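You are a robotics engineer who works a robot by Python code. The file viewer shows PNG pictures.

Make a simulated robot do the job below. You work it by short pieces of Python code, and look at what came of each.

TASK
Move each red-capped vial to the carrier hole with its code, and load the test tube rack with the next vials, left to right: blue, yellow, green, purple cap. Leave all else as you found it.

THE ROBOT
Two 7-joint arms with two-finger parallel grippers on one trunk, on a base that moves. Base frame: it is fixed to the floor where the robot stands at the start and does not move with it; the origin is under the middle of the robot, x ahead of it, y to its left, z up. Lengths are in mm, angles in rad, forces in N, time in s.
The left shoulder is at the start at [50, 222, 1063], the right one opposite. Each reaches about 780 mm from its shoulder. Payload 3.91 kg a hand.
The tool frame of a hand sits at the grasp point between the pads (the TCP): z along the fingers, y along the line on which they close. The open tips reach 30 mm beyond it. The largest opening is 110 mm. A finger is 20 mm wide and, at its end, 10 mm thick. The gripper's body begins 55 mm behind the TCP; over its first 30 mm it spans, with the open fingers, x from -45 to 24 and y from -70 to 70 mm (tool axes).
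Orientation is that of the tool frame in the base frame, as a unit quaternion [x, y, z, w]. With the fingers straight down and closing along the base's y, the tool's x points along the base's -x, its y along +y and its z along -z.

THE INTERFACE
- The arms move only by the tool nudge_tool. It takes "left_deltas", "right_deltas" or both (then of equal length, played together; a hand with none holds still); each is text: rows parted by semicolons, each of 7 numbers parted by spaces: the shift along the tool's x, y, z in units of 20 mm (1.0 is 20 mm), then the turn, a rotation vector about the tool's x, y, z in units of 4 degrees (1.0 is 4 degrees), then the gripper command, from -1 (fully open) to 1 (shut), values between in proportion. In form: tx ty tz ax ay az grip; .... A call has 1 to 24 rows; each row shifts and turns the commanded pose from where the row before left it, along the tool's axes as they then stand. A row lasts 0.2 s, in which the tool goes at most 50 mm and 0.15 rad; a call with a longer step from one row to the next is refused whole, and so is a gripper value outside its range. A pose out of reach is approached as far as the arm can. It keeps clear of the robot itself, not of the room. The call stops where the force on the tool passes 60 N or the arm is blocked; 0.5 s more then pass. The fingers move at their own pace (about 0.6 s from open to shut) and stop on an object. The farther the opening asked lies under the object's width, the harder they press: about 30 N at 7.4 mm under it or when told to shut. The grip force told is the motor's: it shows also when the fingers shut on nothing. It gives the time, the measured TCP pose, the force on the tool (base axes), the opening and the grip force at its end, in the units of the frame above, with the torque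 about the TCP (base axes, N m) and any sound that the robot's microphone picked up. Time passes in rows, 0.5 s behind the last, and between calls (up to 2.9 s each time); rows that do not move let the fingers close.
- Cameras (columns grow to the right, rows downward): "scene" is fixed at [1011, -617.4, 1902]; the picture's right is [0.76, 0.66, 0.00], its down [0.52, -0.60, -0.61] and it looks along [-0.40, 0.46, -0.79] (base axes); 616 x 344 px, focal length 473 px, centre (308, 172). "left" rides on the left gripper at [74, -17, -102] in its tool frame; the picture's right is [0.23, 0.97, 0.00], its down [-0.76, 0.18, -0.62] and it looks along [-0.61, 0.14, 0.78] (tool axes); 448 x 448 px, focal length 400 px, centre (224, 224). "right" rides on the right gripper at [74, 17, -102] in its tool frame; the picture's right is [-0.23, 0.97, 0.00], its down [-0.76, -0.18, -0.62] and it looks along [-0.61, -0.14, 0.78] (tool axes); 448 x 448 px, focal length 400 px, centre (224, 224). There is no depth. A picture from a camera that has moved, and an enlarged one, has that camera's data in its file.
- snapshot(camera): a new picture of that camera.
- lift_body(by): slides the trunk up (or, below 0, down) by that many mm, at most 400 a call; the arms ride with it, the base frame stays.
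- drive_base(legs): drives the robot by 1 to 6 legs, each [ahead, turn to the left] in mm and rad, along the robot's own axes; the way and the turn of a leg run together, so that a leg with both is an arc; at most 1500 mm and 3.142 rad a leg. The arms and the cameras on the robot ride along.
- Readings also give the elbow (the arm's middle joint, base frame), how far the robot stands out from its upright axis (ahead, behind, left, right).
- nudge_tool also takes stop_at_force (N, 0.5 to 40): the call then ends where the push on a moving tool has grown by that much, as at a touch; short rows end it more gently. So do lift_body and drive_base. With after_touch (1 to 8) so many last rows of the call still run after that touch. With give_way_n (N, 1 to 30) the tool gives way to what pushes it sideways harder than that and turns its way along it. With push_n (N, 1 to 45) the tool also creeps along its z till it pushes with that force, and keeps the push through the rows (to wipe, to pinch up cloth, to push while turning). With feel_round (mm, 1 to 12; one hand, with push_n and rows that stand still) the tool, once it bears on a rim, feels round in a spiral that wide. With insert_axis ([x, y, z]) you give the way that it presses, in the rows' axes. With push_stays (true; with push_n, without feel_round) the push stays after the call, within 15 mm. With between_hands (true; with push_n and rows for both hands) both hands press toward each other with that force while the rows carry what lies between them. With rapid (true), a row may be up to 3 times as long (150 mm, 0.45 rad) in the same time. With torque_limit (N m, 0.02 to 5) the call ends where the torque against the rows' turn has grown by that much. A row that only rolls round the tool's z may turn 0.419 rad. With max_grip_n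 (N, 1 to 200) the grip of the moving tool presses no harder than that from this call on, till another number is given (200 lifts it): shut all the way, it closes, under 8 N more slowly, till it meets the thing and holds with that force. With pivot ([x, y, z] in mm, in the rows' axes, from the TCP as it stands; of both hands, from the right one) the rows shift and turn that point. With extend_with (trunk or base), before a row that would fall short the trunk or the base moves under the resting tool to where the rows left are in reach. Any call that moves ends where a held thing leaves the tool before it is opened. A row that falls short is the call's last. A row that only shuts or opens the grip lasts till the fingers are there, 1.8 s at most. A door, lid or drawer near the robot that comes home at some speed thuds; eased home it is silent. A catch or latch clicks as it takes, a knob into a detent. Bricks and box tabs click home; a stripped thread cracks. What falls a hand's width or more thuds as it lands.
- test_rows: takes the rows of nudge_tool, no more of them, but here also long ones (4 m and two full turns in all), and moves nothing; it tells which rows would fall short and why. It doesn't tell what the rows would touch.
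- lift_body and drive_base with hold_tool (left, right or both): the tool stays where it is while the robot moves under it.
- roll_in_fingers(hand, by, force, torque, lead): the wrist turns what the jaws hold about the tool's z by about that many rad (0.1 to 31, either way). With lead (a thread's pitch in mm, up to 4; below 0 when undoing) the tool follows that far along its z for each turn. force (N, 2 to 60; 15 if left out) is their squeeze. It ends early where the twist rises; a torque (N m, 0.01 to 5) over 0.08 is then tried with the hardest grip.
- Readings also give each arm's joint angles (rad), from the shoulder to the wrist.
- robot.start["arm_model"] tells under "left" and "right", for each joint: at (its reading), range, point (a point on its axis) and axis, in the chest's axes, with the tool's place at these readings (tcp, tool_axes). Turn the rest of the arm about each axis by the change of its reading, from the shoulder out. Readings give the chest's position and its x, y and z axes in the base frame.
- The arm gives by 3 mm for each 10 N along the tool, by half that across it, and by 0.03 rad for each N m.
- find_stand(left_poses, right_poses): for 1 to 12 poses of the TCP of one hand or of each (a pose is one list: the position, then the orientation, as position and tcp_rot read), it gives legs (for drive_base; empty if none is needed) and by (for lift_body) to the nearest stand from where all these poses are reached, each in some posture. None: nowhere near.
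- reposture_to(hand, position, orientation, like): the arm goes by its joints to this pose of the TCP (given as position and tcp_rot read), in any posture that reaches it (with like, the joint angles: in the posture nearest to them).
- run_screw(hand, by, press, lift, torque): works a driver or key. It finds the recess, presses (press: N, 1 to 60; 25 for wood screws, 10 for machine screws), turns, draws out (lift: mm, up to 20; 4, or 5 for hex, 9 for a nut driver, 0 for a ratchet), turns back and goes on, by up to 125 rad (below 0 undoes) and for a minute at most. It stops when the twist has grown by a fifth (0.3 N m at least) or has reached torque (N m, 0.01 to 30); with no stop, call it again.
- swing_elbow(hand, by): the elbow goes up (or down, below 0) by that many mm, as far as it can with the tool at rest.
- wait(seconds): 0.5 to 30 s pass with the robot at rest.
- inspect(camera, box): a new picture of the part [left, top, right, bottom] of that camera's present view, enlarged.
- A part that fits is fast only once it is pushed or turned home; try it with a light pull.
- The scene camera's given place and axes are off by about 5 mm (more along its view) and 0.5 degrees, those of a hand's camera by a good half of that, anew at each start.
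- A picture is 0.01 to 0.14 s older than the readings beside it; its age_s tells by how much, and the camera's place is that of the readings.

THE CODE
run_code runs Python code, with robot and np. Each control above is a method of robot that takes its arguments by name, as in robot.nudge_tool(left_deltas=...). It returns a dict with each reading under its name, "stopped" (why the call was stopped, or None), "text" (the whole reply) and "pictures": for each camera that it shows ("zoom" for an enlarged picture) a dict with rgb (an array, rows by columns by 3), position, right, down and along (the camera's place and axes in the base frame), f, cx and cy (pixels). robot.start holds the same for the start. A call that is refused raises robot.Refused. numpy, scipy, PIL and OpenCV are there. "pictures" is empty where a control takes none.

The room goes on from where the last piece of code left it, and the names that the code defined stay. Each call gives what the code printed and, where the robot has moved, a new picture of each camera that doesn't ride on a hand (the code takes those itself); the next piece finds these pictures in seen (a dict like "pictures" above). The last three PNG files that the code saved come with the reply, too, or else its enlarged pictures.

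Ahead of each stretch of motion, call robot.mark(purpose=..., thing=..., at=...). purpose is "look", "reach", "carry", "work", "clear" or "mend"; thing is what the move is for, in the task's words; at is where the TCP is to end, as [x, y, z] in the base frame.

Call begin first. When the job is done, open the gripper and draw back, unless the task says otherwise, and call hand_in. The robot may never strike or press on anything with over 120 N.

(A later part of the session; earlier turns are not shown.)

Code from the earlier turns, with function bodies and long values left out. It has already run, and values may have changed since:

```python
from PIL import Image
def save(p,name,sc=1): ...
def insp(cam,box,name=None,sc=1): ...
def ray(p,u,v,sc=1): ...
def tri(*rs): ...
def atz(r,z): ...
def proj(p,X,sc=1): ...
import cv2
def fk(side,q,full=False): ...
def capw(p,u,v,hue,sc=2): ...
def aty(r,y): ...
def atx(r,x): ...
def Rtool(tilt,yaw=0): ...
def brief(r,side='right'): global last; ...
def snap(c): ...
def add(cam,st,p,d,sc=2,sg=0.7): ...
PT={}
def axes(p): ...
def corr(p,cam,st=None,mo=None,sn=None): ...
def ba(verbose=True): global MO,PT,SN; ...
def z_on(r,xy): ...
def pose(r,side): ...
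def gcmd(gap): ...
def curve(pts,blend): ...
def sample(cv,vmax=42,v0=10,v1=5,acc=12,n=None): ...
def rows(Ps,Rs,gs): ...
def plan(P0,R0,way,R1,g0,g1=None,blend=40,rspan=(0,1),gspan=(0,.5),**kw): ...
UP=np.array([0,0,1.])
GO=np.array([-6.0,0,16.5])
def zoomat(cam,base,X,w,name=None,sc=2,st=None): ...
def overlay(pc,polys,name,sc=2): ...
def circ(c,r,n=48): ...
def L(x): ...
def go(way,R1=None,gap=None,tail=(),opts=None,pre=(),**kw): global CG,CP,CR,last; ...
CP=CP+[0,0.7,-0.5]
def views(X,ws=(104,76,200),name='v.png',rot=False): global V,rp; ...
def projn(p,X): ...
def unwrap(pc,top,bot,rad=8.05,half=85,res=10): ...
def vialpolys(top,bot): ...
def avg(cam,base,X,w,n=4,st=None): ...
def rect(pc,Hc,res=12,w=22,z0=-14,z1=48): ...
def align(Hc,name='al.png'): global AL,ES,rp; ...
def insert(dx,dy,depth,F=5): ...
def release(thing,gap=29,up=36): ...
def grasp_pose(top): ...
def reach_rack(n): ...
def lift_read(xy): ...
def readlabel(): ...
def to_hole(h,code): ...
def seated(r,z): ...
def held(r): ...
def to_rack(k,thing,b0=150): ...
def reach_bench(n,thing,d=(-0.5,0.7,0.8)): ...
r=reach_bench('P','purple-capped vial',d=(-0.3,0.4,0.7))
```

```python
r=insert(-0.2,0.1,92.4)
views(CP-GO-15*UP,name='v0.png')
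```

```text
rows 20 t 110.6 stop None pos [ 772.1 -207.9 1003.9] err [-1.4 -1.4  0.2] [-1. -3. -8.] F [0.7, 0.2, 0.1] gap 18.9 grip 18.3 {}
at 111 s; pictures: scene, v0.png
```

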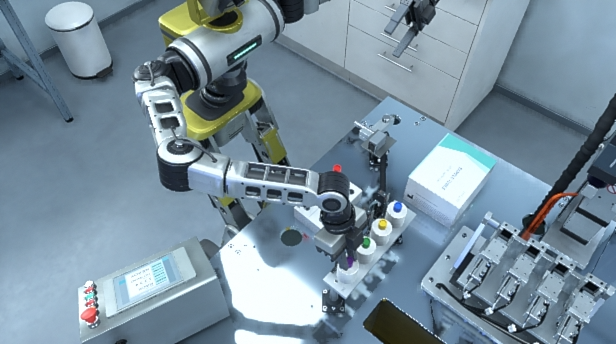

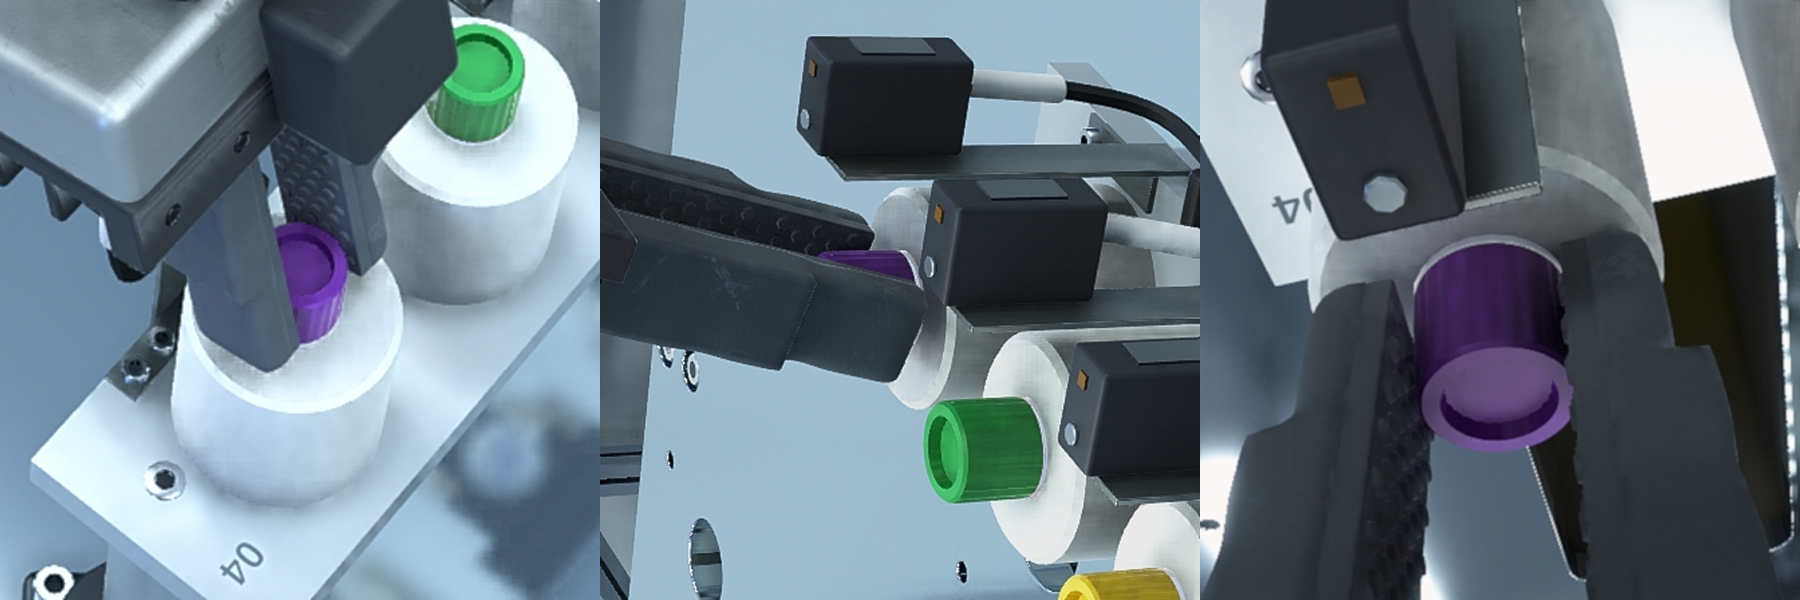

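```python
E=np.array([590,-215,1170.])
robot.mark(purpose='clear',thing='purple-capped vial',at=L(E))
r=go([CP+105*UP,E],pre=[gcmd(34)],gap=110,gspan=(.25,.8),blend=[(55,70)],vmax=40,v0=8)
f1=insp('scene',[250,155,470,290],'f1.png',2)
f2=insp('left',[135,85,275,225]);f3=insp('left',[245,0,405,160])
Image.fromarray(np.hstack([cv2.resize(np.asarray(p['rgb']).astype(np.uint8),None,fx=2,fy=2,interpolation=cv2.INTER_CUBIC) for p in (f2,f3)])).save('f2.png')
f4=insp('scene',[275,180,385,242]);f5=insp('scene',[100,250,200,312])
Image.fromarray(np.vstack([overlay(corr(f4,'scene'),[([PT[k] for k in('cNR','cFR','cFL','cNL')],(255,255,0))]+[(circ([*PT[h][:2],907.1],9.75),(0,255,0)) for h in('h3','h4')],None),overlay(corr(f5,'scene'),[],None)[::-1,::-1]])).save('f3.png')
```

```text
rows 12 t 113.7 stop None pos [ 589.7 -216.2 1167.6] err [-0.3 -1.2 -2.4] [-3. -3. -8.] F [-0.1, 0.9, 1.2] gap 109.6 grip 0.1 {}
at 114 s; pictures: scene, f1.png, f2.png, f3.png
```

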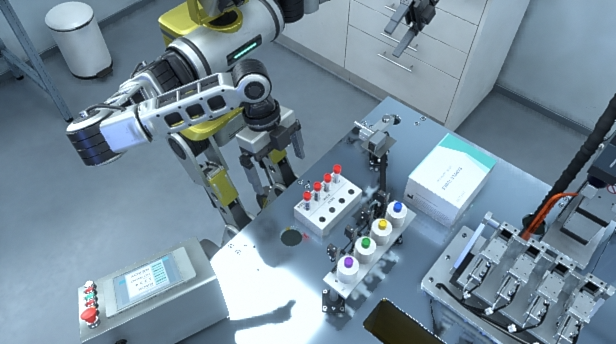

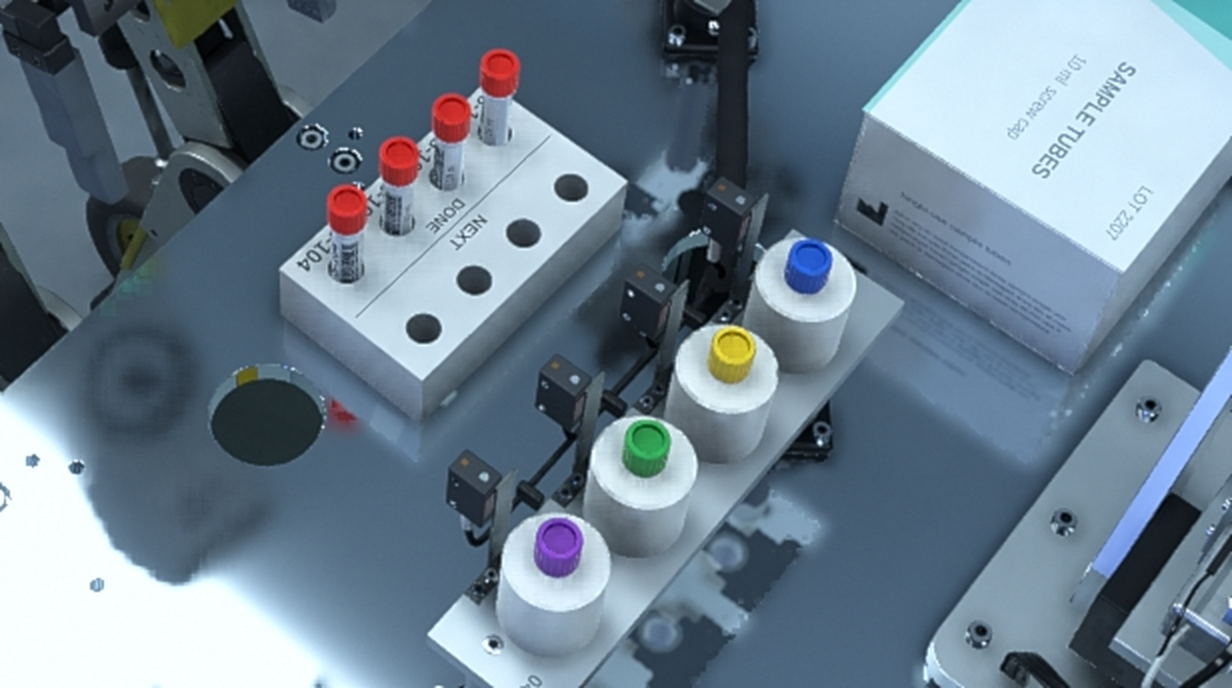

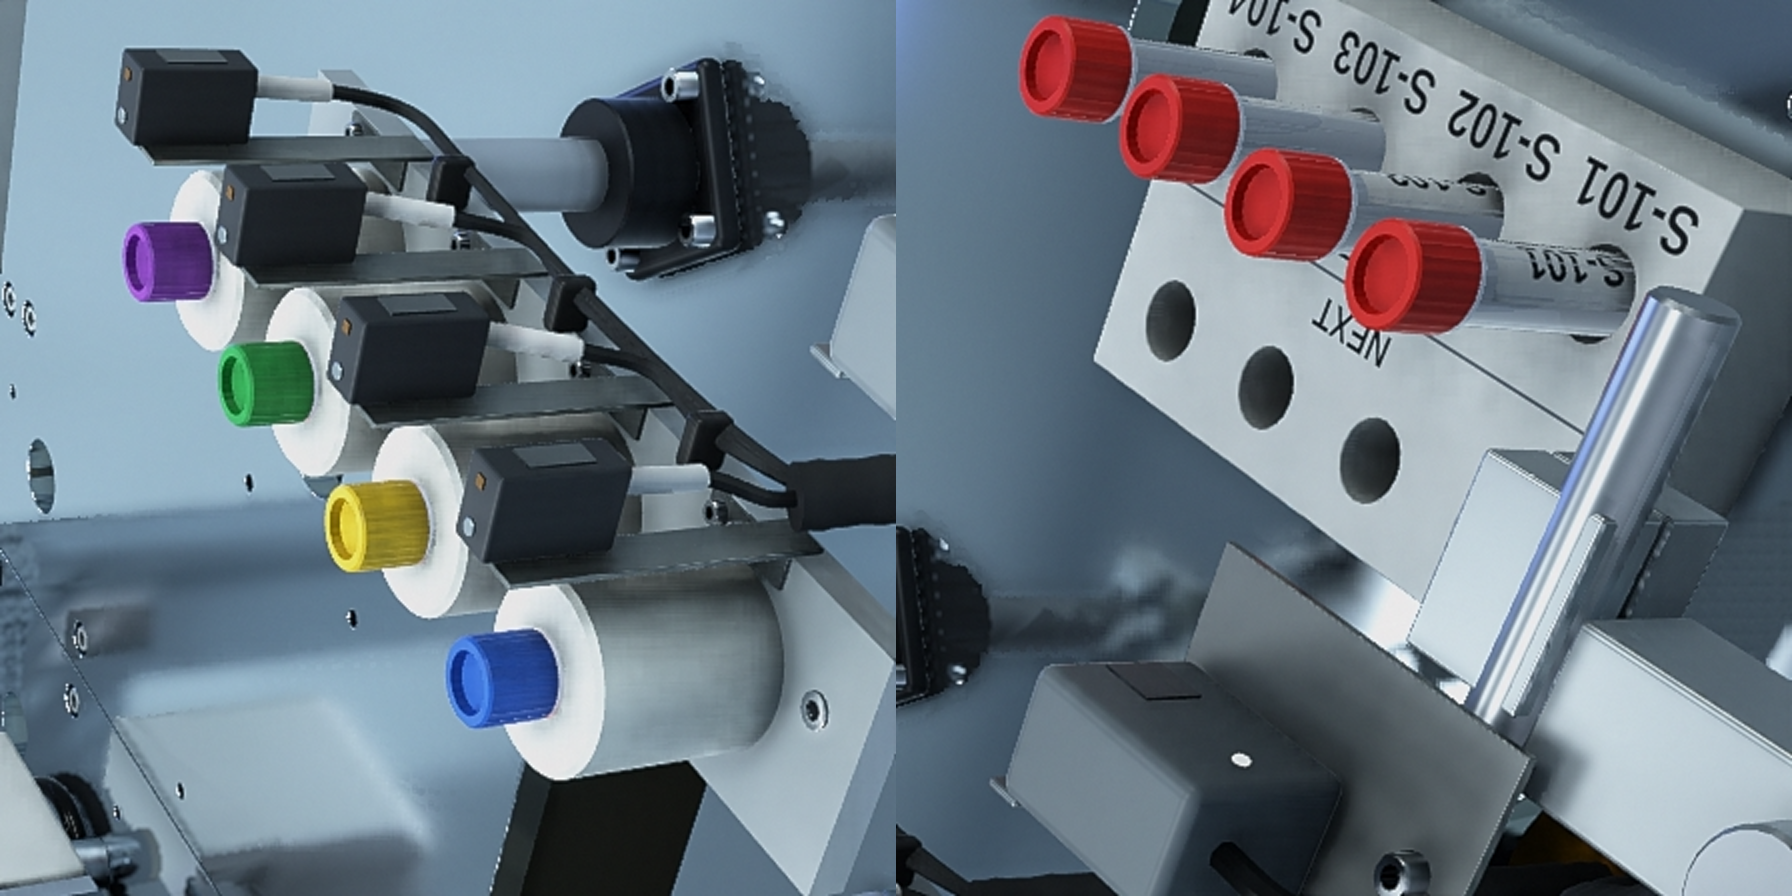

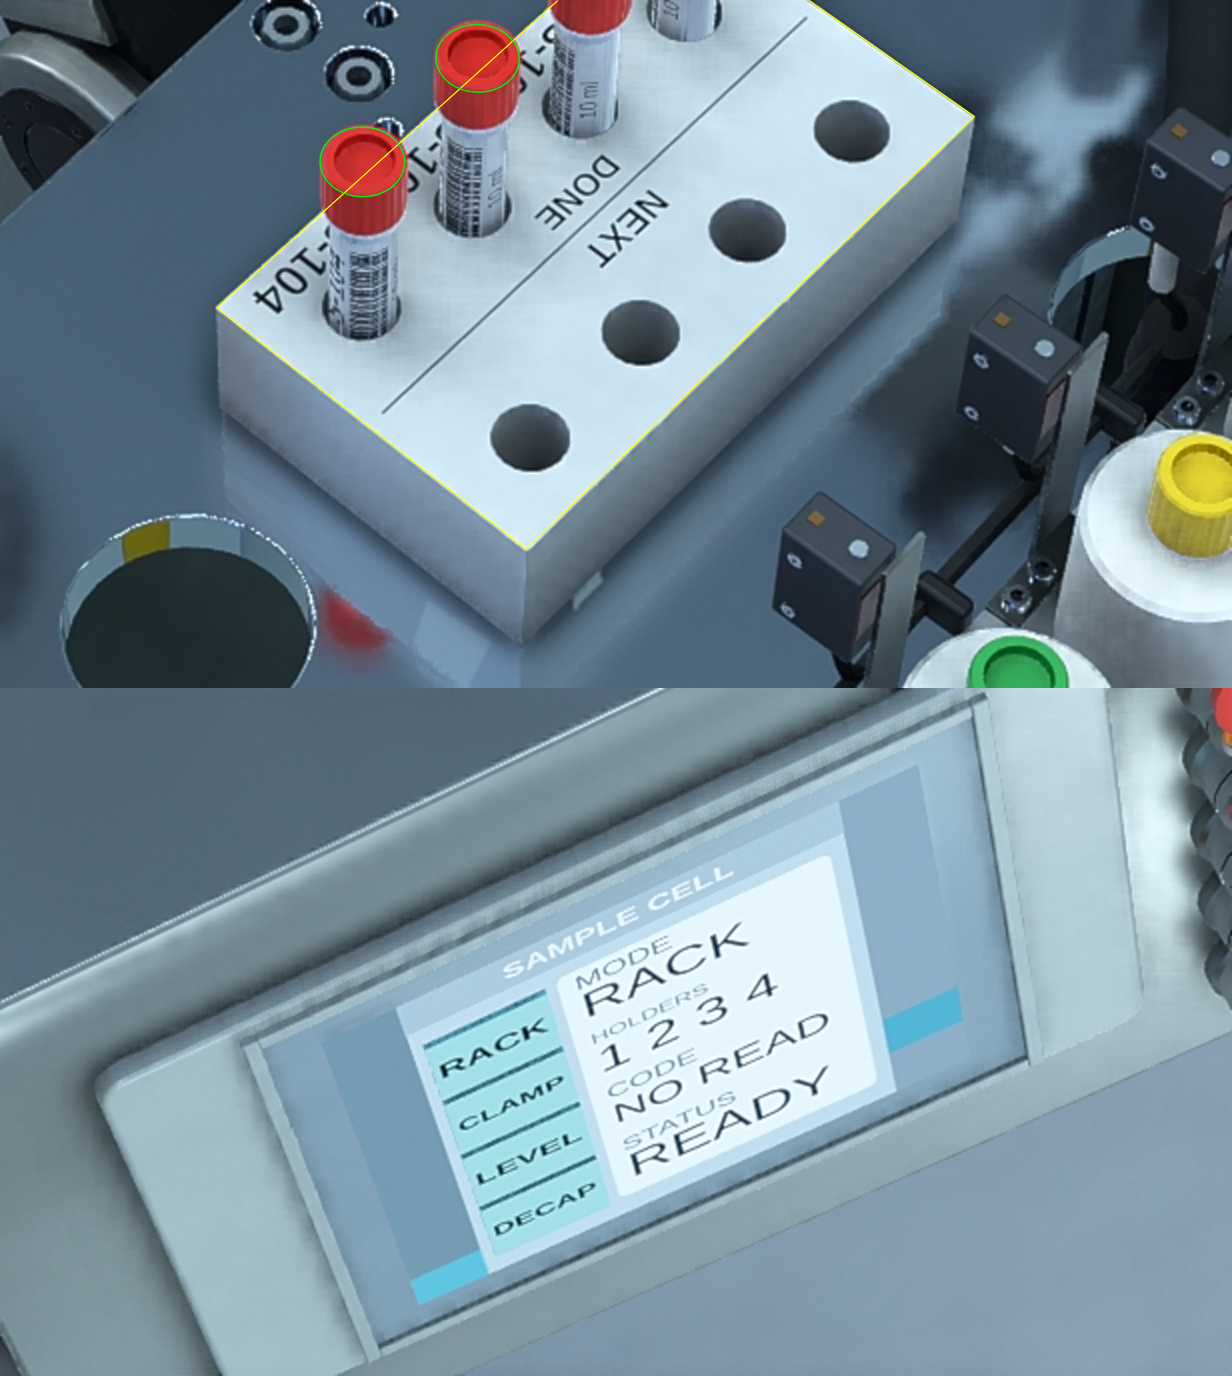

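Request:
hand_in()

```text
Handed in.
```

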